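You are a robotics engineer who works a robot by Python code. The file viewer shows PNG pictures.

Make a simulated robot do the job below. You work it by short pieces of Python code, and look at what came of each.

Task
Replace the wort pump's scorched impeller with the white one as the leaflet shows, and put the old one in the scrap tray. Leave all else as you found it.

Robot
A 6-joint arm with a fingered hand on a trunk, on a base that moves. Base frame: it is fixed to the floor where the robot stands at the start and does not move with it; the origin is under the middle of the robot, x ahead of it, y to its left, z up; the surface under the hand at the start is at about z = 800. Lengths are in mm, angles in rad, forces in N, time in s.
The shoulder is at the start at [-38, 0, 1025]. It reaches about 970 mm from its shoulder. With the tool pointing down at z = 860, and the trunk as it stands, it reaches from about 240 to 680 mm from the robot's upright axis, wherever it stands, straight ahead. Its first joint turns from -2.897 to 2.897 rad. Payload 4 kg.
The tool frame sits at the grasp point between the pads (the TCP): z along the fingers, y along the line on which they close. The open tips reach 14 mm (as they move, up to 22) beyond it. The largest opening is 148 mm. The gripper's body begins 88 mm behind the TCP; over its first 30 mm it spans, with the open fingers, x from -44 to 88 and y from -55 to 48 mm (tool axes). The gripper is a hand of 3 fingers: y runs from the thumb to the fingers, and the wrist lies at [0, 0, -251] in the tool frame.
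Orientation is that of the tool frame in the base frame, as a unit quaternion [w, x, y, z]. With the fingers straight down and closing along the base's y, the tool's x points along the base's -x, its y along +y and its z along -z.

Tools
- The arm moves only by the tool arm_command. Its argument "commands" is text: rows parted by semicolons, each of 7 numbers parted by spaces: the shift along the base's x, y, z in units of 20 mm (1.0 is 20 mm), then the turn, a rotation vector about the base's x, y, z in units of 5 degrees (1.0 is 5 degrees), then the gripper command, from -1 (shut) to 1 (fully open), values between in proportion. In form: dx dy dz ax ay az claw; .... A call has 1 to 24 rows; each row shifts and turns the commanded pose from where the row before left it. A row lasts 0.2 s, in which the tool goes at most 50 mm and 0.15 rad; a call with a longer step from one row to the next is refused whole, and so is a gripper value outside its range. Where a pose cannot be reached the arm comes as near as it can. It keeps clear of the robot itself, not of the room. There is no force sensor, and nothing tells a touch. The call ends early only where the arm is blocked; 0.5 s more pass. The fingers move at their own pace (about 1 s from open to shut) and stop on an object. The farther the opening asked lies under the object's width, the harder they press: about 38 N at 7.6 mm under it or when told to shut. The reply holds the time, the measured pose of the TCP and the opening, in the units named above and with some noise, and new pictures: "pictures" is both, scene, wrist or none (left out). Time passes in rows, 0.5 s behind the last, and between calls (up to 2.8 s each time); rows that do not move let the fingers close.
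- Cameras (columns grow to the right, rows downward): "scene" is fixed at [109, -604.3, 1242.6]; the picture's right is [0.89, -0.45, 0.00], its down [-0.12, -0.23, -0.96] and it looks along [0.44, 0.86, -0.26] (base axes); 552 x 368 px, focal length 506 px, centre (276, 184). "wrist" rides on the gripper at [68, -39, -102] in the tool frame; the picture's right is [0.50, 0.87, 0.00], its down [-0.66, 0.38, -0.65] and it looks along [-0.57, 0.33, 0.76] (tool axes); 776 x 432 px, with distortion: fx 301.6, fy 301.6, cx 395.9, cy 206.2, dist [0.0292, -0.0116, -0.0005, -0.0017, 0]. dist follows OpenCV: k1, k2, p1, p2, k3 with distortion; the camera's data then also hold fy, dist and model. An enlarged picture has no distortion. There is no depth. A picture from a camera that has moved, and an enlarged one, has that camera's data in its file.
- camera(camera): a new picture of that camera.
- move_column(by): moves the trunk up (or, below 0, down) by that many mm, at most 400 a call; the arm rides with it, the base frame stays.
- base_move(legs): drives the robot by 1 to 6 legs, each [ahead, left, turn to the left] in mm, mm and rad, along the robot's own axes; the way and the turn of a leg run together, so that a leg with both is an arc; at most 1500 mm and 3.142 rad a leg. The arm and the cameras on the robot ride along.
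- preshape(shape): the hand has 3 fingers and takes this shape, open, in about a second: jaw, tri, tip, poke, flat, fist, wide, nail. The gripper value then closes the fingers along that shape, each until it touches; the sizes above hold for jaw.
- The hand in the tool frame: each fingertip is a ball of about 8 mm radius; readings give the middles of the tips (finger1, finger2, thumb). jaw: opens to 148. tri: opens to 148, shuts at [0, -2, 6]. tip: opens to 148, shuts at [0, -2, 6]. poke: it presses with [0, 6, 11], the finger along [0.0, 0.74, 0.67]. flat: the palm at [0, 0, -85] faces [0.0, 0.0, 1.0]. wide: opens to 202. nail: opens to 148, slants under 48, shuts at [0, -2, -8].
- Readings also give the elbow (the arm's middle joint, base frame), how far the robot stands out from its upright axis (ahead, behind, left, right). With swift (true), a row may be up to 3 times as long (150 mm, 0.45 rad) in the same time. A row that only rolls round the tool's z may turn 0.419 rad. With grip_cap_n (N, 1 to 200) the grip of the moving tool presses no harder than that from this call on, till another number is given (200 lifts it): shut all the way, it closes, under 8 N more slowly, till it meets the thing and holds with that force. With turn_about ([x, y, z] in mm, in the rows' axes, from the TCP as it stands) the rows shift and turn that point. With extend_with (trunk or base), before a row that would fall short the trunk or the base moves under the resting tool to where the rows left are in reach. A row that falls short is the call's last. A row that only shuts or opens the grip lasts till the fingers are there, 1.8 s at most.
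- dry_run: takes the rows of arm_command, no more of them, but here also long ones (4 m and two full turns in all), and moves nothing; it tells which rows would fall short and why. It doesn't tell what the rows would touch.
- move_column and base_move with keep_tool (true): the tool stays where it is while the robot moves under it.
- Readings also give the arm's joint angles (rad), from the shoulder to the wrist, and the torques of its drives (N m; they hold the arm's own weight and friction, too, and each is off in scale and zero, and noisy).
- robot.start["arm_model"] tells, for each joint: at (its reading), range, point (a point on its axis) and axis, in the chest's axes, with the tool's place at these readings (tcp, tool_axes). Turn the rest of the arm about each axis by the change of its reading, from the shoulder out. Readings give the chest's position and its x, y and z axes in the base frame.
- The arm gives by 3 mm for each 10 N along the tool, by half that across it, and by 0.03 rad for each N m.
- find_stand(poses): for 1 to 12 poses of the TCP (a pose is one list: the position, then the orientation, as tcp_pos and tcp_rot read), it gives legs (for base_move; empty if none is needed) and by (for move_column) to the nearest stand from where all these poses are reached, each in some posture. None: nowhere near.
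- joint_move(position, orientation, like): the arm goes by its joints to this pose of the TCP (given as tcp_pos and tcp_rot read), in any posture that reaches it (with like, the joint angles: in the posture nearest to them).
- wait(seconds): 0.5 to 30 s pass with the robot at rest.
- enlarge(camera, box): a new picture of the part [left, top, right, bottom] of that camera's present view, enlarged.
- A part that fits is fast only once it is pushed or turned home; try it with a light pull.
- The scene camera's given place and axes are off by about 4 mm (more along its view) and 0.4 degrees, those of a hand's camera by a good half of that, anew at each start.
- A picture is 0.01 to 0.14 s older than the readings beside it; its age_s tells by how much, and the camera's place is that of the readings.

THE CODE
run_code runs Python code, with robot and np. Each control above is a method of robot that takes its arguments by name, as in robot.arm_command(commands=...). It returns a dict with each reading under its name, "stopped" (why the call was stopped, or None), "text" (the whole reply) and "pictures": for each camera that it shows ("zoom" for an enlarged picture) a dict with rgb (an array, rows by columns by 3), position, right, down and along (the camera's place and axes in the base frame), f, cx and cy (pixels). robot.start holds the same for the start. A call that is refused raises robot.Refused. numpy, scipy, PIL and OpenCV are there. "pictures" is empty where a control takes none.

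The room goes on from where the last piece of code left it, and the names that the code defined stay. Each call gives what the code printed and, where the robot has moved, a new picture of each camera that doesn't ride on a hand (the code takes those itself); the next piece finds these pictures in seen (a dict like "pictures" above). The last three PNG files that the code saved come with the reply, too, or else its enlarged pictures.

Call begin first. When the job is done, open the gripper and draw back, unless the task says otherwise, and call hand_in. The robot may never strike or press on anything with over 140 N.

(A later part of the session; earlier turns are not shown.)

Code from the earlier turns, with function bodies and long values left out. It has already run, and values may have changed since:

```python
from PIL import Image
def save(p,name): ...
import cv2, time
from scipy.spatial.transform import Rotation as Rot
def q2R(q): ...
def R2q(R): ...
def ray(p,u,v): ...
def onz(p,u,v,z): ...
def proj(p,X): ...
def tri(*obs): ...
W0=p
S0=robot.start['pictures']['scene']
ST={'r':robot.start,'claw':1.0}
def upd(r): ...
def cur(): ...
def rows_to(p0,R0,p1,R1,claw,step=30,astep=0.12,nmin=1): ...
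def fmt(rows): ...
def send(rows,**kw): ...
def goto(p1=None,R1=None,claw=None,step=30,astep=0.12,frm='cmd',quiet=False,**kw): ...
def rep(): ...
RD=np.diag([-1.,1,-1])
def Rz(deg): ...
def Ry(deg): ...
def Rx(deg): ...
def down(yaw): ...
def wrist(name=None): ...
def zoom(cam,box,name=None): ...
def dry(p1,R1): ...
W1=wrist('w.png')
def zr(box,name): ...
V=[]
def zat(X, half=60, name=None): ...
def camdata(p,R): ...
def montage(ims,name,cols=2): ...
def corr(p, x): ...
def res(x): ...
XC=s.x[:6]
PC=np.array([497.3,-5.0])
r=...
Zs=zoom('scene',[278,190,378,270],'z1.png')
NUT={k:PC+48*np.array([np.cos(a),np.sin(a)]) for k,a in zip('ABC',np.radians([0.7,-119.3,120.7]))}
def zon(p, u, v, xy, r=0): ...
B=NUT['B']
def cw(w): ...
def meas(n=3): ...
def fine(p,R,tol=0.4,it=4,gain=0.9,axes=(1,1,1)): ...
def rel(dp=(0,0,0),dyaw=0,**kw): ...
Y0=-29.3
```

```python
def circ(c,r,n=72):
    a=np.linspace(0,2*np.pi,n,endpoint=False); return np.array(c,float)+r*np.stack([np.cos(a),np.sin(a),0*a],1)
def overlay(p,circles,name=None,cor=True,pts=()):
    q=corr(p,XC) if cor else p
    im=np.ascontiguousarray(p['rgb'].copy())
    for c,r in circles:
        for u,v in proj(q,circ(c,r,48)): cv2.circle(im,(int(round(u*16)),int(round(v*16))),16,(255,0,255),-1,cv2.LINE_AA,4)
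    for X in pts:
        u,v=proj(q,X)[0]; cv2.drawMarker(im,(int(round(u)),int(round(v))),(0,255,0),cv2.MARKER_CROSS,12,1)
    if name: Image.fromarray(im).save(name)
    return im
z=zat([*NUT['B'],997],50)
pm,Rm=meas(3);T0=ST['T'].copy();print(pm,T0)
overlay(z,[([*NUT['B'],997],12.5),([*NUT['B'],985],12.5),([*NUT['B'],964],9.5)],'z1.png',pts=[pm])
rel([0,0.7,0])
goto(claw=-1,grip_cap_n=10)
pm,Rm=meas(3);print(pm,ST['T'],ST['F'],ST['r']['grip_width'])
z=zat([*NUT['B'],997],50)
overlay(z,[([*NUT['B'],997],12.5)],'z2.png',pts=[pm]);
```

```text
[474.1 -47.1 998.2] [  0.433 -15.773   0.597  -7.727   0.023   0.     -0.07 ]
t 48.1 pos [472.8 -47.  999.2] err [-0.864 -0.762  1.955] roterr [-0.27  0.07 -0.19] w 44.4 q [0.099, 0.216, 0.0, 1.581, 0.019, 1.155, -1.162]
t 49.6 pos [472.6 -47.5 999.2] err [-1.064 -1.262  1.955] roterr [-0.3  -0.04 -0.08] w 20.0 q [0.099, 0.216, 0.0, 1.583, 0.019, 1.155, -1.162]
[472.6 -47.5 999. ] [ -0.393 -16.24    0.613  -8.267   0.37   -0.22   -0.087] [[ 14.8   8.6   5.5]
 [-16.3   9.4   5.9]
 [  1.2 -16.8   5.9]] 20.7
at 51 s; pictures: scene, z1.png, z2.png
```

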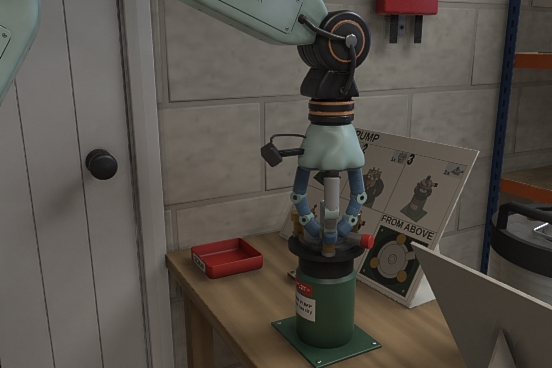

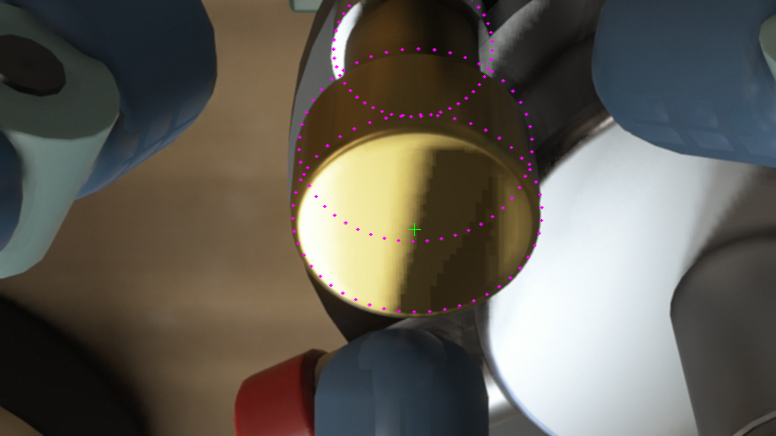

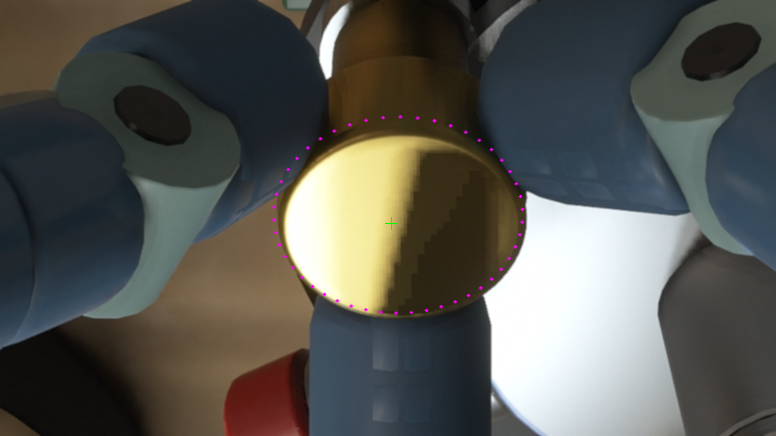

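```python
def st(tag=''):
    pm,Rm=meas(2);pc,Rc=ST['cmd']
    print(tag,'pos',pm.round(1),'err',(pm-pc).round(1),'rot',np.degrees(Rot.from_matrix(Rm@Rc.T).as_rotvec()).round(1),'T',ST['T'].round(2),'w',ST['r']['grip_width'],'F',ST['F'].round(1).tolist())
    return pm,Rm
a=zoom('scene',[300,200,360,260])
for i in range(2):
    rel([0,0,2],quiet=True); st()
b=zoom('scene',[300,200,360,260])
montage([a,b],'m.png')
z=zat([*NUT['B'],997],50)
overlay(z,[([*NUT['B'],997],12.5)],'z2.png');
```

```text
pos [473.  -46.8 998.5] err [-0.7 -0.6 -0.7] rot [-0.3  0.1 -0.2] T [  0.36 -18.36   0.56  -9.81   0.1   -0.26  -0.11] w 20.7 F [[14.8, 8.6, 5.5], [-16.6, 9.7, 5.2], [1.2, -16.8, 5.9]]
 pos [473.2 -46.9 999. ] err [-0.5 -0.7 -2.2] rot [-0.3  0.1 -0.2] T [  0.38 -20.17   0.56 -11.4    0.03  -0.43  -0.08] w 20.5 F [[14.8, 8.6, 5.5], [-15.9, 9.7, 6.1], [1.2, -16.8, 5.9]]
at 54 s; pictures: scene, m.png, z2.png
```

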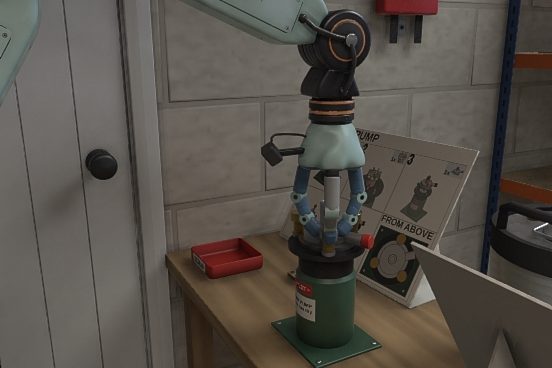

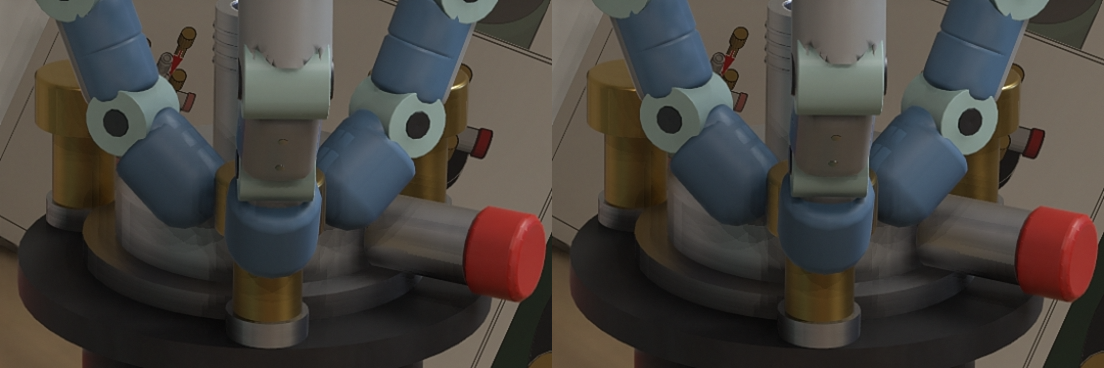

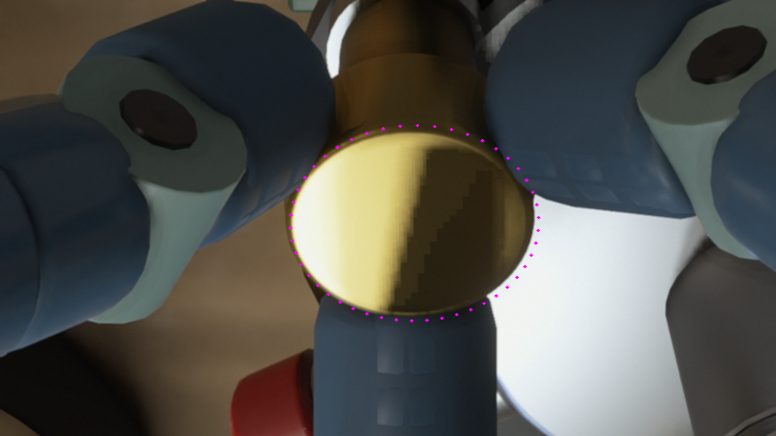

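```python
rel([0,0,-3.3],quiet=True); goto(claw=-1,grip_cap_n=25,quiet=True); st()
zs=[zat([*NUT['B'],997],50)]
for i in range(5):
    rel(dyaw=5,quiet=True); st(i)
zs.append(zat([*NUT['B'],997],50))
montage(zs,'m.png')
zoom('scene',[290,180,370,260],'z1.png')
```

```text
pos [472.9 -47.  998.2] err [-0.8 -0.8  0.3] rot [-0.3  0.1 -0.2] T [  0.2  -17.22   0.62  -9.22   0.16  -0.44  -0.11] w 20.0 F [[14.8, 8.6, 5.5], [-16.3, 9.7, 4.9], [-0.2, -15.8, 5.4]]
0 pos [473. -47. 998.] err [-0.7 -0.8  0.1] rot [-0.1  0.1 -0.2] T [ -0.68 -17.56   0.6   -9.89   0.52  -0.6   -0.11] w 20.0 F [[15.6, 8.5, 5.1], [-16.6, 8.8, 5.3], [-0.2, -15.8, 5.4]]
1 pos [473.  -47.1 998. ] err [-0.7 -0.9  0.1] rot [ 0.1 -0.  -0.1] T [ -0.97 -17.45   0.56  -9.53   0.66  -0.53  -0.12] w 20.0 F [[13.6, 7.6, 4.9], [-16.6, 8.8, 5.3], [-0.2, -15.8, 5.4]]
2 pos [473.1 -47.2 998. ] err [-0.6 -1.   0.1] rot [-0.1  0.1  0.2] T [ -0.84 -17.34   0.59  -9.56   0.6   -0.5   -0.1 ] w 20.0 F [[13.6, 7.6, 4.9], [-16.6, 8.8, 5.3], [-0.2, -15.8, 5.4]]
3 pos [473.2 -47.3 998.1] err [-0.5 -1.1  0.2] rot [-0.   0.1 -0. ] T [ -0.74 -17.42   0.58  -9.66   0.58  -0.52  -0.11] w 20.0 F [[14.8, 8.4, 5.5], [-16.6, 8.8, 5.3], [-0.2, -15.8, 5.4]]
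4 pos [473.3 -47.4 998.1] err [-0.4 -1.2  0.2] rot [-0.2  0.1  0. ] T [ -0.9  -17.42   0.57  -9.56   0.62  -0.5   -0.11] w 20.0 F [[14.8, 8.4, 5.5], [-16.6, 8.8, 5.3], [-0.2, -15.8, 5.4]]
at 64 s; pictures: scene, m.png, z1.png
```

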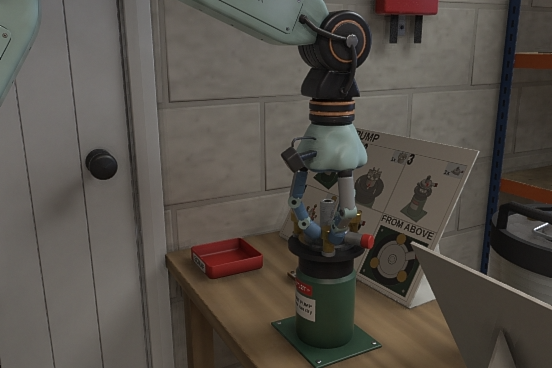

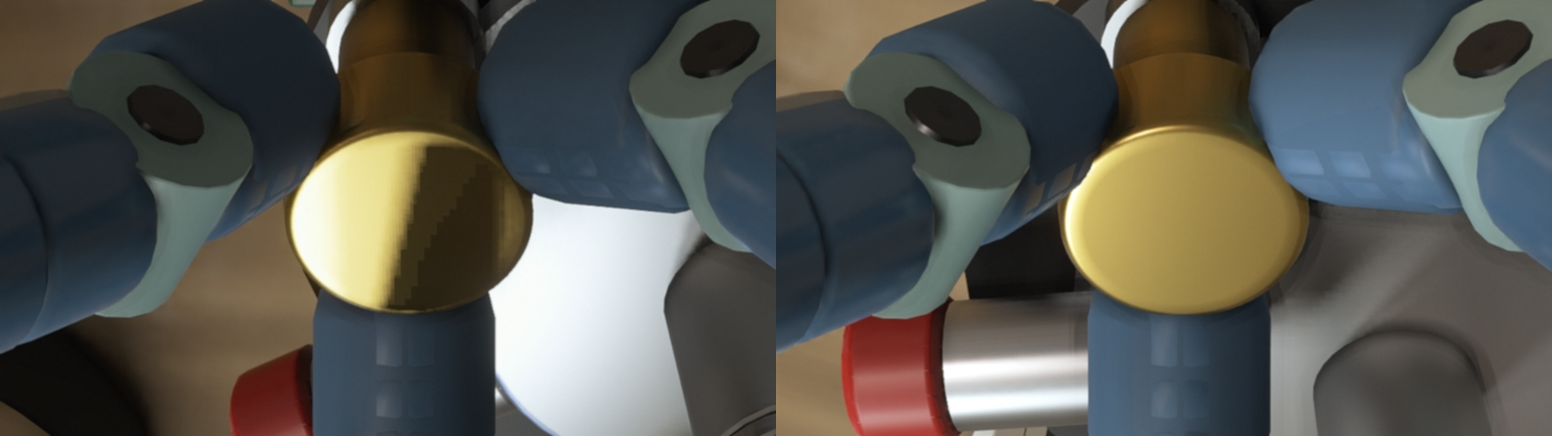

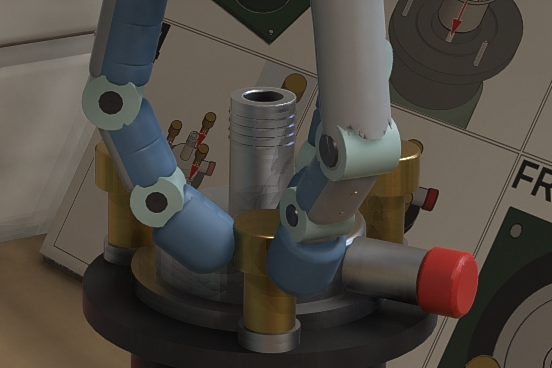

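```python
for i in range(9):
    rel(dyaw=-5,quiet=True); st(20-5*i)
    if ST['T'][6]>0.3: break
```

```text
20 pos [475.5 -47.2 997.6] err [ 1.8 -1.  -0.3] rot [-0.1 -0.2  0.1] T [ -0.84 -17.42   0.55  -9.56   0.66  -0.45  -0.05] w 20.0 F [[14.8, 8.4, 5.5], [-14.8, 10.1, 5.4], [-0.2, -15.8, 5.4]]
15 pos [475.3 -47.1 997.6] err [ 1.6 -0.9 -0.3] rot [-0.1  0.1  0.1] T [ -0.64 -17.54   0.62  -9.73   0.57  -0.64  -0.04] w 19.7 F [[14.8, 8.4, 5.5], [-14.9, 9.4, 5.2], [-0.2, -15.8, 5.4]]
10 pos [474.5 -47.2 998.8] err [ 0.8 -1.   0.9] rot [-0.2  0.1  0.1] T [ -0.64 -17.44   0.52  -9.61   0.57  -0.64  -0.04] w 19.7 F [[13.5, 9.7, 4.4], [-15.8, 9.6, 5.1], [-0.2, -15.8, 5.4]]
5 pos [474.4 -47.1 998.9] err [ 0.7 -0.9  1. ] rot [-0.1  0.1  0.1] T [  0.42 -17.16   0.54  -9.02   0.08  -0.29  -0.05] w 19.8 F [[15.1, 9.2, 4.9], [-15.8, 9.6, 5.1], [-0.2, -15.8, 5.4]]
0 pos [474.5 -47.1 998.8] err [ 0.8 -0.9  0.9] rot [-0.2  0.2  0.1] T [  0.44 -17.44   0.58 -10.     0.04  -0.84  -0.04] w 19.9 F [[15.1, 9.2, 4.9], [-15.8, 9.6, 5.1], [-0.2, -15.8, 5.4]]
-5 pos [474.6 -47.1 998.8] err [ 0.9 -0.9  0.9] rot [ 0.1  0.1 -0.1] T [  0.58 -17.43   0.57  -9.92   0.04  -0.88  -0.04] w 19.9 F [[14.6, 8.0, 5.5], [-15.1, 9.6, 5.3], [-0.2, -15.8, 5.4]]
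-10 pos [474.5 -46.9 998.7] err [ 0.8 -0.7  0.8] rot [-0.   0.4  0.1] T [  0.72 -17.38   0.62 -10.06  -0.02  -0.94  -0.02] w 20.2 F [[14.6, 8.0, 5.5], [-15.4, 9.0, 4.7], [-0.2, -15.8, 5.4]]
-15 pos [474.5 -46.9 998.7] err [ 0.8 -0.7  0.8] rot [ 0.3  0.  -0.1] T [  0.75 -17.16   0.6   -9.91  -0.01  -0.96  -0.02] w 20.2 F [[14.6, 8.0, 5.5], [-15.4, 9.0, 4.7], [-0.2, -15.8, 5.4]]
-20 pos [473.4 -46.7 998.5] err [-0.3 -0.5  0.6] rot [ 0.2  0.3 -0. ] T [  0.04 -17.42   0.63 -10.41   0.3   -1.18  -0.  ] w 20.2 F [[14.6, 8.0, 5.5], [-15.4, 9.0, 4.7], [-0.2, -15.8, 5.4]]
at 79 s; pictures: scene
```

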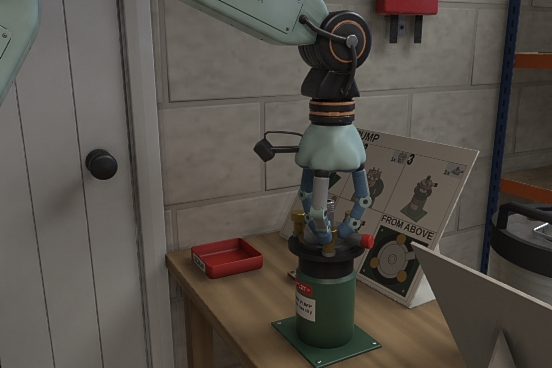

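```python
def grip(w=None,cap=None,n=1):
    c=-1 if w is None else cw(w); ST['claw']=c
    kw={} if cap is None else dict(grip_cap_n=cap)
    return send([[0]*6+[c]]*n,**kw)
def yawnow():
    R=ST['cmd'][1]@RD.T; return np.degrees(np.arctan2(R[1,0],R[0,0]))
def toyaw(y,**kw):
    d=(y-yawnow()+180)%360-180
    return rel(dyaw=d,quiet=True,**kw)
grip(38); toyaw(Y0-24)
a=zoom('scene',[305,205,350,255])
for i in range(8):
    grip(None,20); toyaw(Y0+24,astep=0.14); r=ST['r']; print(i,r['tcp_pos'],r['joint torques'],r['grip_width'])
    grip(38); toyaw(Y0-24,astep=0.2)
b=zoom('scene',[305,205,350,255])
montage([a,b],'m.png')
```

```text
0 [473.9, -46.3, 999.0] [0.25, -16.18, 0.6, -7.5, 0.4, -0.22, -0.09] 19.8
1 [473.4, -46.4, 998.6] [0.24, -18.6, 0.68, -10.57, 0.07, -0.23, -0.09] 21.4
2 [473.1, -46.7, 998.5] [-0.02, -18.23, 0.54, -9.1, 0.19, 0.48, -0.07] 21.3
3 [474.3, -45.8, 998.7] [0.17, -17.59, 0.68, -8.58, 0.03, -0.04, -0.09] 22.9
4 [474.8, -47.2, 998.3] [-1.13, -17.76, 0.62, -8.96, 0.47, -0.26, -0.11] 20.3
5 [473.4, -46.5, 998.6] [0.29, -15.36, 0.62, -7.97, 0.06, 0.05, -0.1] 19.2
6 [474.4, -46.9, 998.4] [-0.17, -17.28, 0.51, -7.6, 0.18, 0.53, -0.06] 19.3
7 [475.3, -45.8, 997.6] [0.12, -16.14, 0.67, -6.57, 0.04, 0.6, -0.05] 19.8
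at 127 s; pictures: scene, m.png
```

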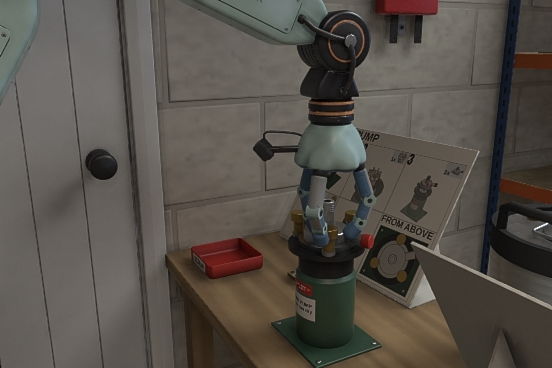

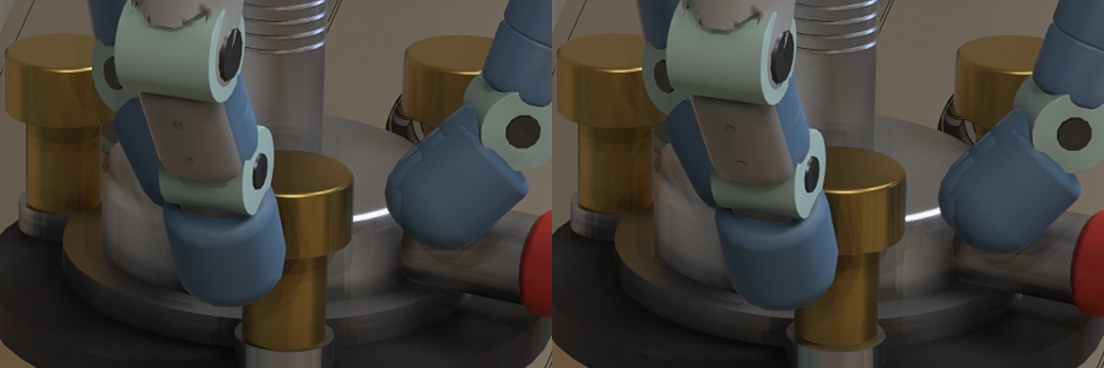

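```python
toyaw(Y0); pm,Rm=meas(2); Tz=ST['T'].copy(); print(pm,Tz)
grip(None,30); st()
for i in range(7):
    rel([0,0,2],quiet=True); pm,Rm=st(i)
    F=-(ST['T'][1]-Tz[1])/0.51
    print('  pull',round(F,1))
    if F>28 or pm[2]>1004: break
zoom('scene',[290,180,370,260],'z1.png')
```

```text
[473.3 -46.1 999.7] [  0.38  -15.77    0.555  -7.765   0.025  -0.01   -0.06 ]
 pos [474.2 -45.7 999.8] err [0.5 0.5 1.9] rot [ 0.  -0.2  0.1] T [ -0.12 -16.87   0.57  -8.09   0.28   0.24  -0.06] w 21.0 F [[15.5, 9.0, 5.1], [-15.1, 9.1, 6.5], [-0.6, -16.5, 4.4]]
0 pos [ 474.   -45.8 1000. ] err [0.3 0.4 0. ] rot [ 0.  -0.2  0.1] T [ -0.47 -20.02   0.57 -10.1    0.44   0.38  -0.06] w 21.0 F [[15.5, 9.0, 5.1], [-15.1, 9.1, 6.5], [-0.3, -15.7, 4.9]]
  pull 8.3
1 pos [ 474.   -45.8 1000.3] err [ 0.3  0.4 -1.6] rot [ 0.  -0.2  0.1] T [ -0.15 -22.76   0.55 -12.43   0.34   0.27  -0.06] w 21.0 F [[15.5, 9.0, 5.1], [-15.1, 9.1, 6.5], [-0.3, -15.7, 4.9]]
  pull 13.7
2 pos [472.9 -46.4 998.9] err [-0.8 -0.2 -5. ] rot [ 0.  -0.2  0.1] T [ -0.42 -24.67   0.61 -13.92   0.52   0.04  -0.07] w 20.9 F [[15.5, 9.0, 5.1], [-15.1, 9.1, 6.5], [-0.3, -15.7, 4.9]]
  pull 17.5
3 pos [473.  -46.4 999.3] err [-0.7 -0.2 -6.6] rot [ 0.  -0.1  0.1] T [ -0.18 -27.16   0.57 -16.3    0.39  -0.17  -0.08] w 20.8 F [[15.5, 9.0, 5.1], [-15.1, 9.1, 6.5], [-0.3, -15.7, 4.9]]
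  pull 22.3
4 pos [474.2 -46.3 999.8] err [ 0.5 -0.1 -8.2] rot [ 0.1 -0.   0.2] T [ -0.08 -30.16   0.58 -18.75   0.34  -0.45  -0.08] w 20.3 F [[15.5, 9.0, 5.1], [-15.1, 9.1, 6.5], [-0.3, -15.7, 4.9]]
  pull 28.2
at 139 s; pictures: scene, z1.png
```

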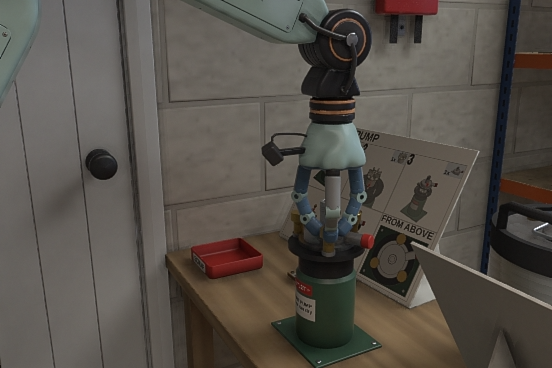

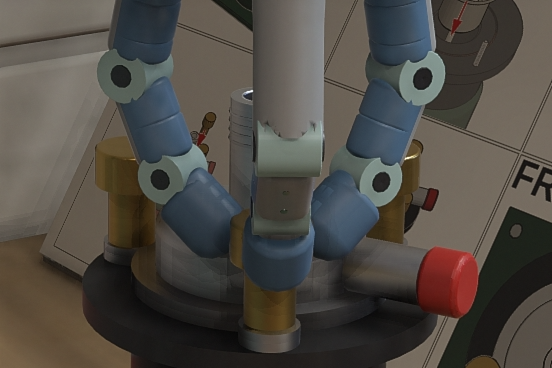

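```python
rel([0,0,-10],quiet=True,step=4); grip(40); rel([0,0,70],step=15)
Zs2=zoom('scene',[278,190,378,270])
d=np.abs(Zs2['rgb'].astype(int)-Zs['rgb'].astype(int))
montage([Zs,Zs2,np.clip(d*4,0,255).astype(np.uint8)],'m.png')
for im in (Zs,Zs2):
    g=im['rgb'].astype(float); y=(g[...,0]-g[...,2])[:,272:288].mean(1)
    print(np.round(y[158:172],0), np.round(g[222:238,272:288].mean((1,2)),0))
```

```text
t 143.0 pos [ 473.4  -46.6 1068.7] err [-0.264 -0.362  0.755] roterr [-0.07 -0.1   0.12] w 41.3 q [0.105, 0.171, 0.0, 1.442, 0.024, 1.337, -1.169]
[11. 11. 11. 12. 18. 27. 35. 38. 39. 39. 39. 39. 39. 39.] [57. 57. 57. 57. 57. 57. 57. 58. 52. 42. 44. 44. 44. 44. 45. 44.]
[11. 13. 20. 28. 35. 37. 38. 39. 39. 39. 38. 38. 38. 37.] [57. 57. 57. 57. 57. 57. 47. 45. 45. 46. 46. 46. 46. 46. 46. 47.]
at 143 s; pictures: scene, m.png
```

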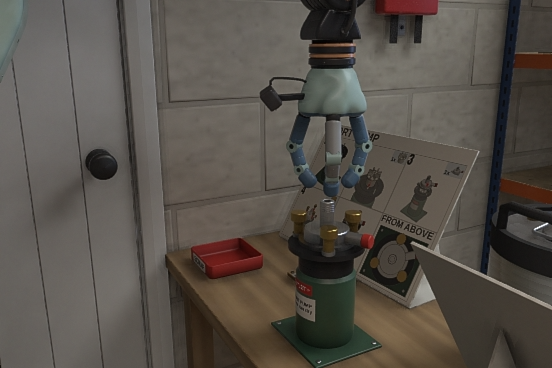

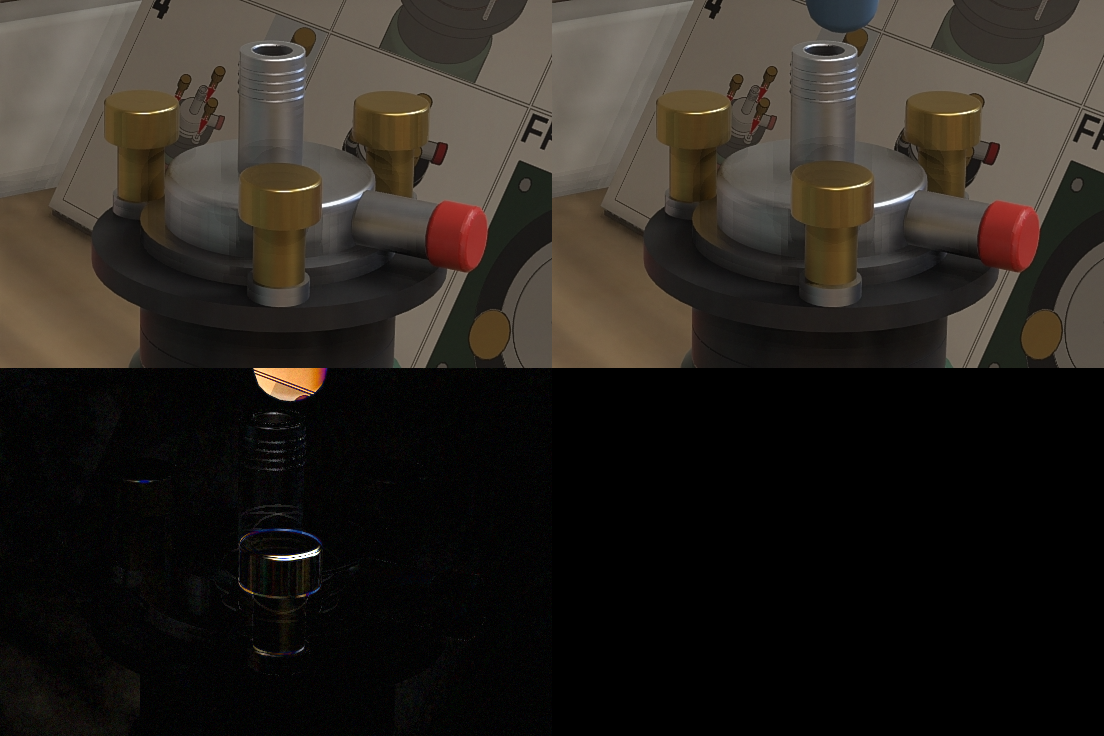

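```python
for im in (a,b):
    g=im['rgb'].astype(float); y=(g[...,0]-g[...,2])[:,295:315].mean(1)
    print(np.round(y[144:160],0), np.round(g[250:266,300:320].mean((1,2)),0), np.round(g[342:358,280:300].mean((1,2)),0))
print(a['f'])
def edge(y,lo=None,hi=None):
    y=np.array(y); m=(np.mean(y[:3])+np.mean(y[-3:]))/2
    s=np.sign(y-m); i=np.where(s[1:]!=s[:-1])[0][0]; return i+(m-y[i])/(y[i+1]-y[i])
def ztop(im,X,r=12.3,half=3):
    # far top edge of a nut by colour, in a scene zoom -> z
    o=np.array(im['position']); d=np.array(X[:2])-o[:2]; d/=np.linalg.norm(d)
    zs=np.arange(1012,994,-0.1)
    g=im['rgb'].astype(np.float32); y=g[...,0]-g[...,2]
    from scipy.ndimage import map_coordinates
    prof=0
    for l in np.linspace(-2,2,9):
        P=np.c_[np.tile(np.array(X[:2])+d*r+l*np.array([d[1],-d[0]])+2.0*np.array([d[1],-d[0]]),(len(zs),1)),zs]
        uv=proj(im,P); prof=prof+map_coordinates(y,[uv[:,1],uv[:,0]],order=1)/9
    i=np.argmax(prof>25); return round(zs[i],2)
print([ztop(i,NUT['B']) for i in (Zs,a,b,Zs2)])
```

```text
[ 3.  2.  3.  3.  2.  3.  7. 14. 23. 31. 35. 36. 37. 37. 37. 38.] [63. 63. 63. 63. 63. 63. 60. 53. 46. 44. 44. 44. 44. 44. 44. 44.] [53. 53. 53. 53. 52. 53. 51. 47. 44. 51. 73. 81. 81. 80. 80. 80.]
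[ 3.  4.  7. 13. 22. 29. 34. 37. 38. 38. 38. 38. 37. 37. 37. 37.] [60. 60. 57. 51. 47. 45. 44. 45. 45. 45. 44. 44. 44. 45. 45. 45.] [53. 54. 53. 51. 48. 49. 51. 53. 54. 58. 75. 80. 80. 79. 79. 80.]
3720.7
[np.float64(998.1), np.float64(998.0), np.float64(998.7), np.float64(998.8)]
at 143 s; pictures: none, as the robot has not moved
```

```python
def sendc(rows,**kw):
    # send rows and keep the commanded pose in step
    p,R=ST['cmd']; r=send(rows,**kw)
    if not ST['stop']:
        for w in rows:
            p=p+np.array(w[:3])*20; R=Rot.from_rotvec(np.radians(np.array(w[3:6])*5)).as_matrix()@R
        ST['cmd']=(p,R); ST['claw']=rows[-1][6]
    return r
def row(dz=0,dyaw=0,c=-1,dx=0,dy=0): return [dx/20,dy/20,dz/20,0,0,dyaw/5,c]
HS=27; OPEN=cw(36)
TURN={'A':0,'B':364,'C':0}
PITCH=0.75
def approach(k,zt,y=Y0,w=40):
    goto([*NUT[k],1050],down(y),claw=cw(w),quiet=True)
    goto([*NUT[k],zt+20],down(y),step=10,quiet=True)
    fine([*NUT[k],zt+20],down(y),tol=0.7,it=2)
    rel([0,0,-20],step=6,quiet=True)
    return fine([*NUT[k],zt],down(y),tol=0.7,it=2)
def unscrew(k,n,first=False,verbose=True):
    # begins and ends at Y0+HS, gripping and lifted by LIFT (unless first: open, at Y0-HS)
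    for i in range(n):
        rows=[]
        if not(first and i==0):
            rows+=[row(-LIFT+PITCH*2*HS/360),row(),row(c=OPEN)]+[row(0,-2*HS/3,OPEN)]*3+[row(c=OPEN)]
        rows+=[row(),row()]+[row(0,2*HS/3)]*3+[row(LIFT),row()]
        r=sendc(rows,grip_cap_n=15)
        if ST['stop']: return 'stop'
        TURN[k]+=2*HS
        T=r['joint torques']; e=np.array(r['tcp_pos'])-ST['cmd'][0]
        if verbose: print(TURN[k],r['tcp_pos'],'ez %.1f'%e[2],'T2',T[1],'T4',T[3],'T7',T[6],'w',r['grip_width'])
        if T[1]>T2FREE-1.2 and e[2]>-0.6: 
            return 'free?'
LIFT=4.0
t0=time.time()
approach('B',999.5); T2FREE=ST['T'][1]; print(T2FREE)
toyaw(Y0-HS)
print(unscrew('B',7,first=True)); print(time.time()-t0)
zoom('scene',[305,205,350,255],'z1.png')
```

```text
fine [ 473.4  -48.8 1018.9] e [-0.41  -1.941 -0.6  ] rot [-0.25 -0.05  0.12] cmd-off [-0.028  0.073 -1.98 ]
fine [474.1 -46.9 999.5] e [ 0.29  -0.041  0.   ] rot [ 0.17  0.19 -0.25] cmd-off [ 0.881  1.1   -1.395]
-15.815
418 [474.6, -46.8, 999.7] ez -2.4 T2 -20.89 T4 -12.19 T7 -0.06 w 20.7
472 [475.6, -45.9, 999.2] ez -3.0 T2 -19.98 T4 -11.34 T7 -0.12 w 20.8
526 [475.3, -45.8, 999.6] ez -2.7 T2 -20.79 T4 -11.19 T7 -0.07 w 19.9
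580 [473.5, -45.8, 1000.7] ez -1.7 T2 -20.83 T4 -11.81 T7 -0.09 w 20.2
634 [474.4, -46.3, 999.1] ez -3.5 T2 -21.5 T4 -12.09 T7 -0.07 w 21.9
688 [474.0, -46.6, 999.4] ez -3.3 T2 -20.88 T4 -11.47 T7 -0.07 w 19.6
742 [475.0, -45.7, 1001.0] ez -1.8 T2 -19.93 T4 -10.67 T7 -0.05 w 20.5
None
29.284096717834473
at 183 s; pictures: scene, z1.png
```

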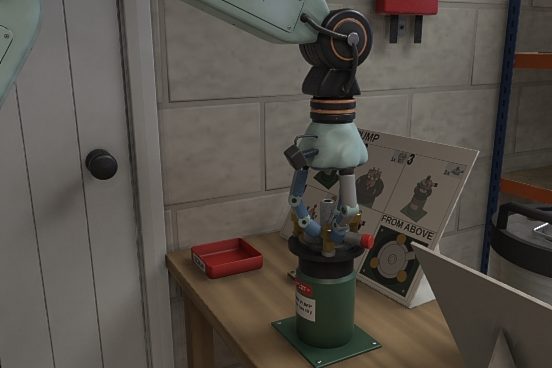

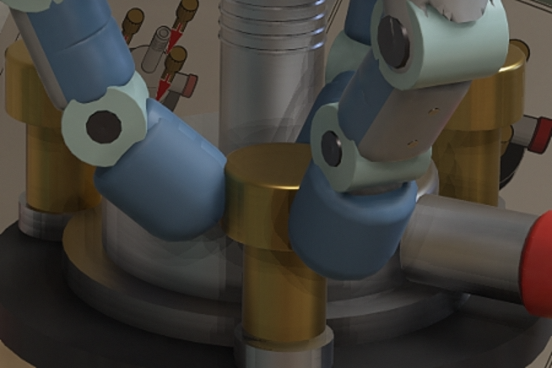

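```python
print(ztop(zoom('scene',[305,205,350,255]),NUT['B']))
for j in range(3):
    s=unscrew('B',7); z=zoom('scene',[305,205,350,255],'z1.png'); print(s,ztop(z,NUT['B']))
    if s: break
```

```text
999.5
796 [475.0, -45.6, 1001.2] ez -1.7 T2 -20.76 T4 -10.86 T7 -0.05 w 18.0
850 [475.3, -46.0, 1001.3] ez -1.7 T2 -20.6 T4 -10.8 T7 -0.08 w 16.8
904 [474.3, -45.5, 1000.5] ez -2.6 T2 -20.54 T4 -11.38 T7 -0.06 w 19.5
958 [474.2, -45.5, 1000.6] ez -2.6 T2 -20.53 T4 -11.17 T7 -0.07 w 20.2
1012 [475.2, -46.0, 1000.3] ez -3.0 T2 -22.01 T4 -11.94 T7 -0.07 w 21.8
1066 [475.1, -45.5, 1000.8] ez -2.7 T2 -21.16 T4 -11.3 T7 -0.07 w 20.3
1120 [473.2, -45.7, 1000.7] ez -2.9 T2 -20.13 T4 -11.07 T7 -0.06 w 18.8
None 1000.3
1174 [473.2, -45.5, 1000.4] ez -3.3 T2 -21.05 T4 -11.52 T7 -0.07 w 21.8
1228 [473.3, -45.6, 1000.2] ez -3.6 T2 -21.84 T4 -12.07 T7 -0.08 w 20.8
1282 [473.5, -45.4, 1000.5] ez -3.4 T2 -21.5 T4 -11.98 T7 -0.08 w 20.3
1336 [473.6, -45.1, 1000.8] ez -3.2 T2 -20.84 T4 -12.3 T7 -0.11 w 21.2
1390 [474.6, -45.8, 1002.6] ez -1.5 T2 -21.01 T4 -11.16 T7 -0.07 w 20.3
1444 [474.9, -45.8, 1002.4] ez -1.8 T2 -21.23 T4 -12.26 T7 -0.08 w 20.7
1498 [475.0, -45.8, 1005.5] ez 1.1 T2 -16.29 T4 -8.0 T7 -0.05 w 20.4
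free? 1005.8
at 244 s; pictures: scene, z1.png
```

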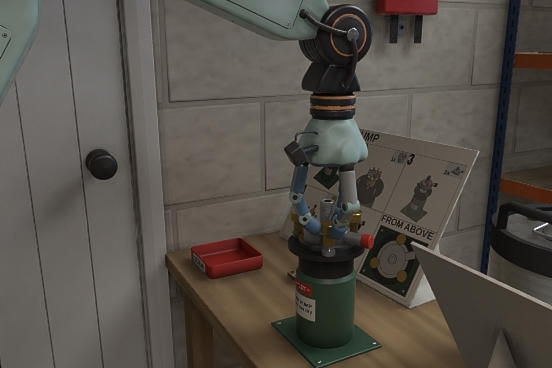

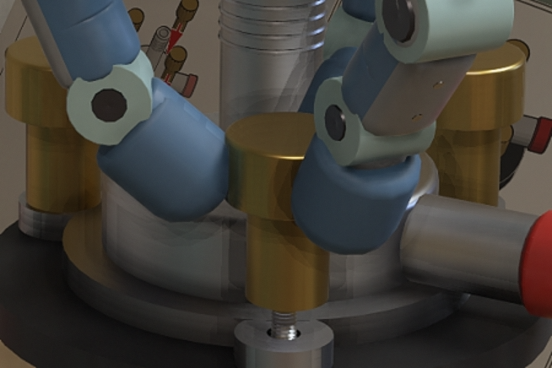

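```python
toyaw(Y0)
rel([0,0,6],step=2,quiet=True); st()
a=zoom('scene',[305,195,350,255])
rel([0,0,10],step=3,quiet=True); st()
b=zoom('scene',[305,195,350,255])
montage([a,b],'m.png')
rel([0,0,70],step=15)
zB=zat(ST['cmd'][0],50,'z1.png')
W3=wrist('w.png')
```

```text
pos [ 474.1  -47.  1011.4] err [-0.6 -1.2  1.1] rot [-0.2  0.1  0.1] T [  0.52 -16.1    0.62  -8.09   0.02   0.04  -0.08] w 20.5 F [[14.7, 8.5, 6.5], [-15.0, 8.5, 5.1], [-0.2, -17.2, 5.7]]
 pos [ 475.3  -45.6 1020.2] err [ 0.6  0.2 -0.2] rot [-0.2  0.1  0.1] T [  0.4  -15.98   0.55  -8.09   0.02   0.    -0.08] w 20.5 F [[14.7, 8.5, 6.5], [-14.9, 8.4, 5.4], [-0.2, -17.2, 5.7]]
t 251.0 pos [ 474.   -45.2 1090.6] err [-0.691  0.56   0.245] roterr [-0.24  0.09  0.12] w 20.5 q [0.101, 0.173, 0.0, 1.377, 0.019, 1.408, -1.164]
at 251 s; pictures: scene, m.png, z1.png, w.png
```

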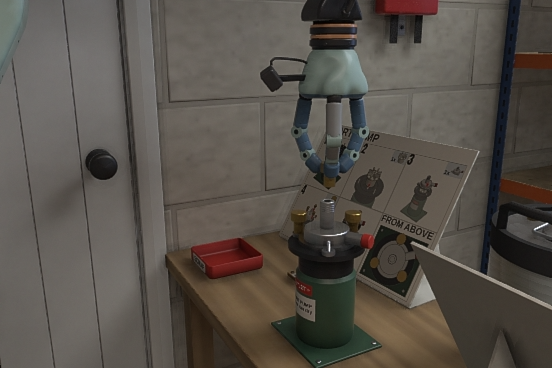

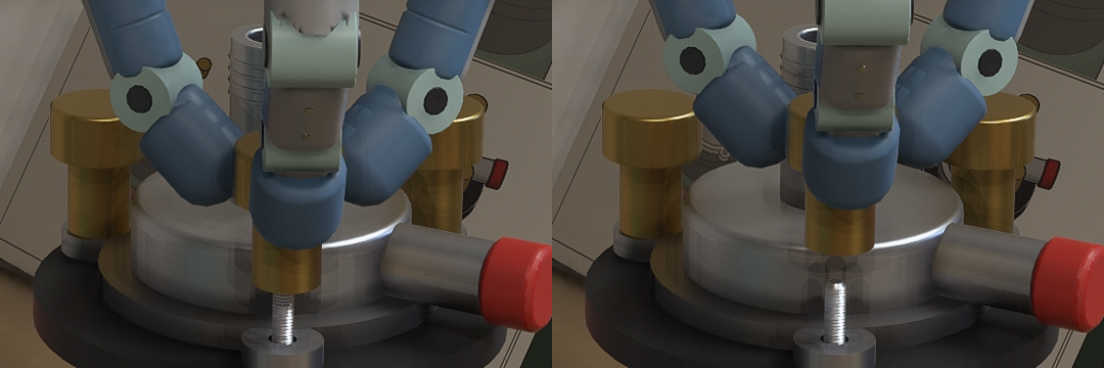

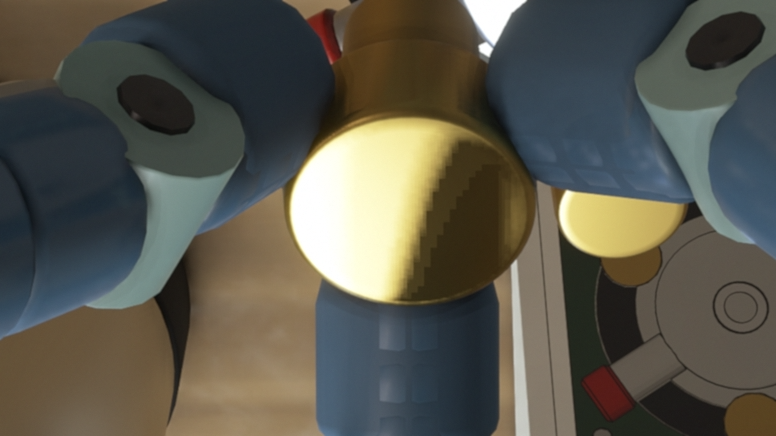

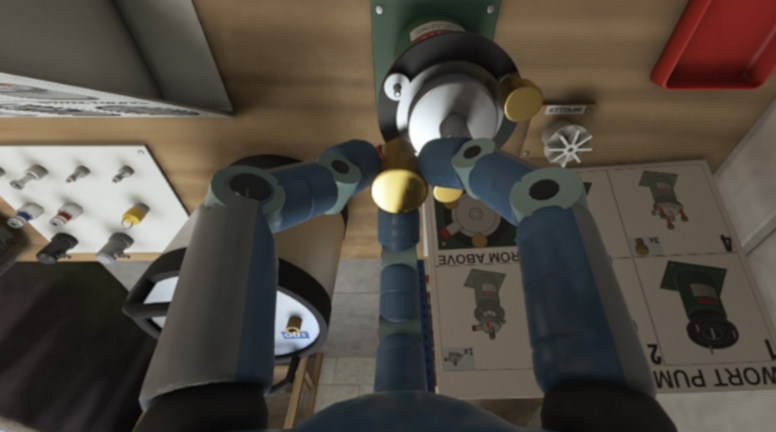

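```python
def ortho(p,z,x0,x1,y0,y1,s=1.0,cor=True,grid=50):
    xs=np.arange(x1,x0,-1/s);ys=np.arange(y1,y0,-1/s)
    X,Y=np.meshgrid(xs,ys,indexing='ij');P=np.c_[X.ravel(),Y.ravel(),np.full(X.size,z)]
    uv=proj(corr(p,XC) if cor else p,P).reshape(*X.shape,2).astype(np.float32)
    im=cv2.remap(p['rgb'],uv[...,0],uv[...,1],cv2.INTER_CUBIC)
    if grid:
        for x in np.arange(np.ceil(x0/grid)*grid,x1,grid):
            i=int(round((x1-x)*s)); im[min(i,im.shape[0]-1),::4]=(0,255,255); cv2.putText(im,str(int(x)),(2,i-2),0,0.4,(0,255,255),1)
        for y in np.arange(np.ceil(y0/grid)*grid,y1,grid):
            j=int(round((y1-y)*s)); im[::4,min(j,im.shape[1]-1)]=(0,255,255); cv2.putText(im,str(int(y)),(j+2,12),0,0.4,(0,255,255),1)
    return im
montage([ortho(p,800,320,760,-350,420) for p in (V[0],W1,V[1])]+[ortho(S0,800,320,760,-350,420,cor=False)],'m.png')
print(tri((corr(W0,XC),441,150),(corr(W1,XC),436,124),(S0,382,345)))
print(tri((corr(W0,XC),492,78),(corr(W1,XC),478,58),(S0,319,366)))
```

```text
(array([555.693, -73.42 , 805.475]), [3.3, 0.9, 4.1])
(array([439.159, -81.451, 811.883]), [3.9, 0.1, 3.8])
at 251 s; pictures: m.png
```

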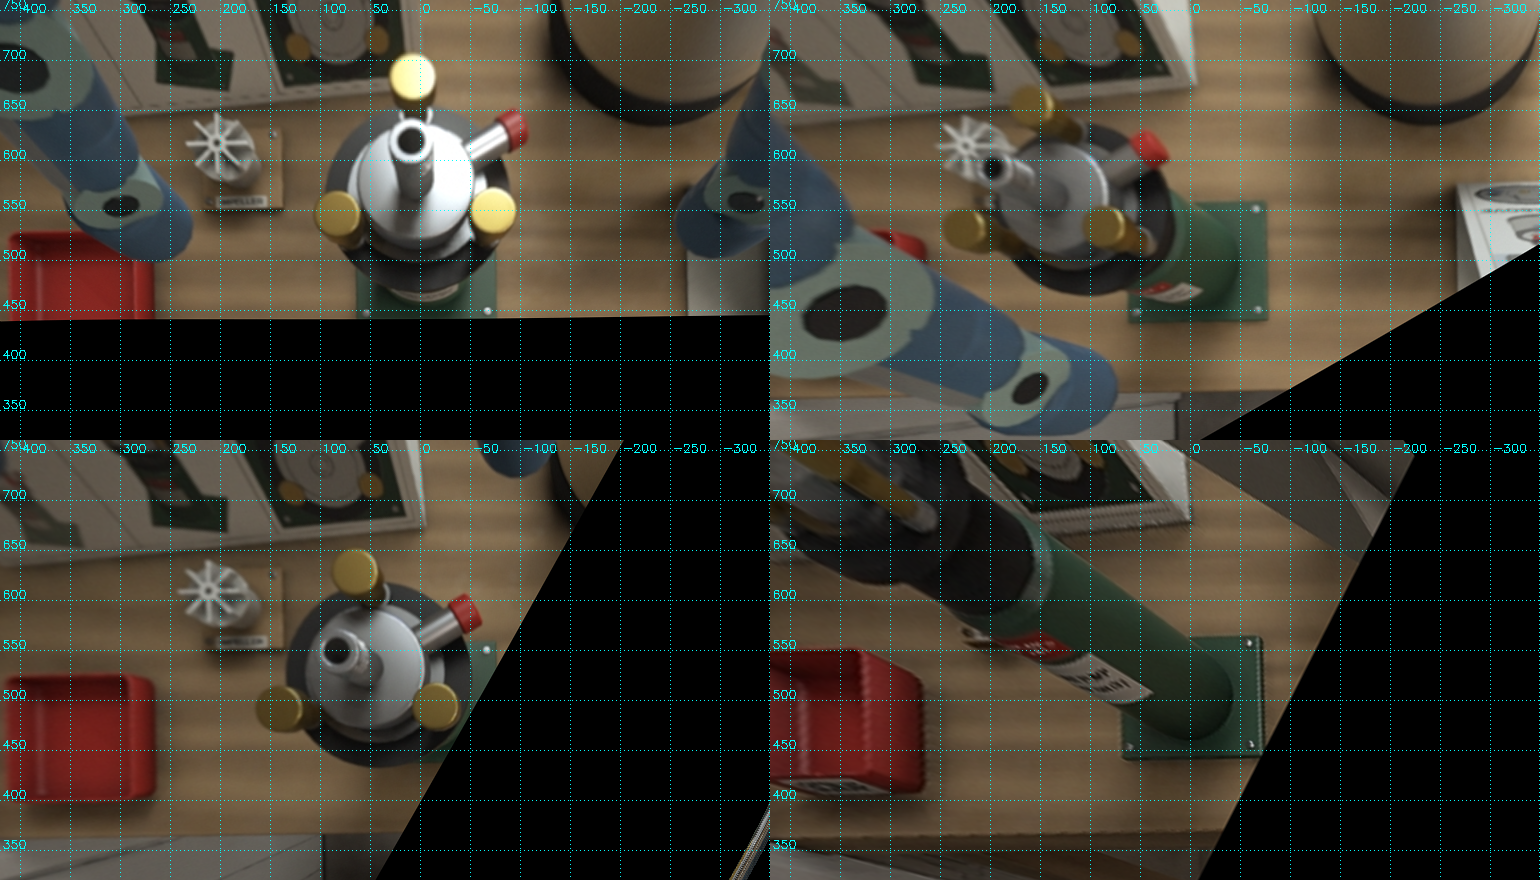

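```python
AM=robot.start['arm_model']
def fk(q,r=None):
    r=r or ST['r']
    pts=np.array(AM['point'],float);ax=np.array(AM['axis'],float);tcp=np.array(AM['tcp'],float);TA=np.array(AM['tool_axes'],float).T
    for j in range(7):
        if not ax[j].any(): continue
        R=Rot.from_rotvec(ax[j]*(q[j]-AM['at'][j])).as_matrix(); o=pts[j].copy()
        pts[j+1:]=(pts[j+1:]-o)@R.T+o; ax[j+1:]=ax[j+1:]@R.T; tcp=R@(tcp-o)+o; TA=R@TA
    Cx=np.array(r['chest axes']).T; cp=np.array(r['chest position'])
    return pts@Cx.T+cp, ax@Cx.T, Cx@tcp+cp, Cx@TA
def force(dT):
    # force (N) and z-moment that the hand puts on the world
    pts,ax,tcp,_=fk(ST['r']['joint angles'])
    J=np.array([np.cross(ax[j],(tcp-pts[j])/1000) for j in (0,1,3,4,5)])
    w=np.array([1,1,1,2,2.])
    return np.linalg.lstsq(J*w[:,None],np.array(dT)[[0,1,3,4,5]]*w,rcond=None)[0]
print(fk(ST['r']['joint angles'])[2],ST['r']['tcp_pos'])
def lower(zmin,fmax=3.0,dz=1.0,verbose=True):
    meas(2); T0=ST['T'].copy()
    while ST['cmd'][0][2]>zmin:
        rel([0,0,-dz],quiet=True); r=ST['r']; F=force(np.array(r['joint torques'])-T0)
        if verbose: print('cmd %.1f'%ST['cmd'][0][2],r['tcp_pos'],F.round(1),r['grip_width'])
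        if -F[2]>fmax: return True
    return False
REST={'B':np.array([415,125.]),'C':np.array([415,200.]),'A':np.array([487,170.])}
goto([*REST['B'],1090],down(Y0)); goto([*REST['B'],860],down(Y0),step=25)
goto([*REST['B'],842],down(Y0),step=6)
print(lower(828))
zoom('scene',[200,230,320,330],'z1.png')
```

```text
[ 473.69   -44.617 1091.426] [474.0, -45.2, 1090.6]
t 252.7 pos [ 415.6  125.6 1091.6] err [0.6 0.6 1.6] roterr [-0.22  0.06  0.12] w 19.9 q [-0.318, 0.058, 0.0, 1.552, -0.063, 1.358, -0.737]
t 255.2 pos [415.7 122.6 859.7] err [ 0.7 -2.4 -0.3] roterr [-0.05  0.25  0.12] w 20.1 q [-0.281, 0.302, 0.0, 1.908, -0.073, 0.754, -0.731]
t 256.1 pos [414.8 124.8 843.7] err [-0.2 -0.2  1.7] roterr [-0.05  0.25  0.12] w 20.1 q [-0.281, 0.333, 0.0, 1.92, -0.079, 0.71, -0.726]
cmd 841.0 [414.3, 124.7, 842.0] [ 0.2 -0.  -0.5] 20.2
cmd 840.0 [414.3, 124.7, 842.0] [ 0.5 -0.1 -1.5] 20.2
cmd 839.0 [415.6, 124.4, 840.1] [ 0.1 -0.  -0.4] 20.3
cmd 838.0 [414.4, 126.1, 839.2] [-0.   0.  -0.2] 20.3
cmd 837.0 [414.4, 126.1, 839.2] [ 0.1  0.1 -1.3] 20.3
cmd 836.0 [414.4, 123.8, 837.3] [ 0.  -0.  -0.4] 20.3
cmd 835.0 [415.1, 123.5, 836.6] [ 0.  -0.1 -0.2] 20.3
cmd 834.0 [415.4, 124.0, 834.5] [ 0.1 -0.1 -0.6] 20.3
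cmd 833.0 [414.4, 124.4, 832.4] [-0.2  0.  -0.1] 20.3
cmd 832.0 [414.3, 124.4, 832.3] [ 0.4  0.  -1. ] 20.2
cmd 831.0 [416.2, 124.0, 833.6] [-0.2  0.  -0.3] 20.2
cmd 830.0 [416.2, 123.9, 833.1] [-0.3  0.1 -1.1] 20.2
cmd 829.0 [416.2, 123.9, 833.1] [ 0.6  0.1 -4.2] 20.2
True
at 263 s; pictures: scene, z1.png
```

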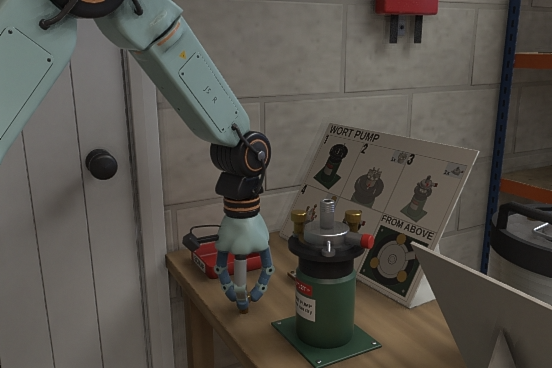

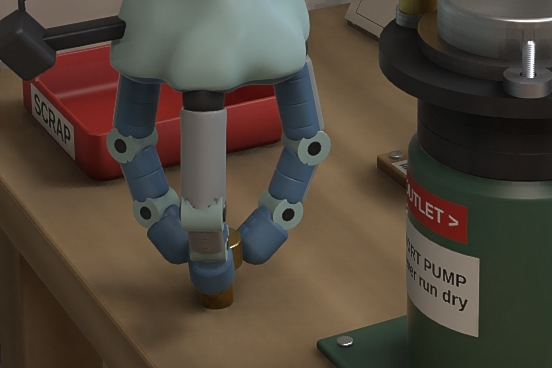

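```python
rel([0,0,0.7],quiet=True); grip(28); grip(44); rel([0,0,40],step=8,quiet=True)
zoom('scene',[200,230,320,330],'z1.png')
goto([*REST['B'],1060],down(Y0),quiet=True)
def approach(k,zt,y=Y0,w=40):
    goto([*NUT[k],1060],down(y),claw=cw(w),quiet=True)
    goto([*NUT[k],zt+20],down(y),step=10,quiet=True)
    goto([*NUT[k],zt],down(y),step=6)
    meas(2)
approach('C',997.5); T2FREE=ST['T'][1]
z=zat([*NUT['C'],997],50); overlay(z,[([*NUT['C'],997],12.5)],'z2.png');
```

```text
t 271.8 pos [472.8  37.3 998.4] err [0.006 1.027 0.9  ] roterr [-0.05  0.25  0.23] w 38.8 q [-0.079, 0.215, 0.0, 1.585, -0.016, 1.157, -0.977]
at 273 s; pictures: scene, z1.png, z2.png
```

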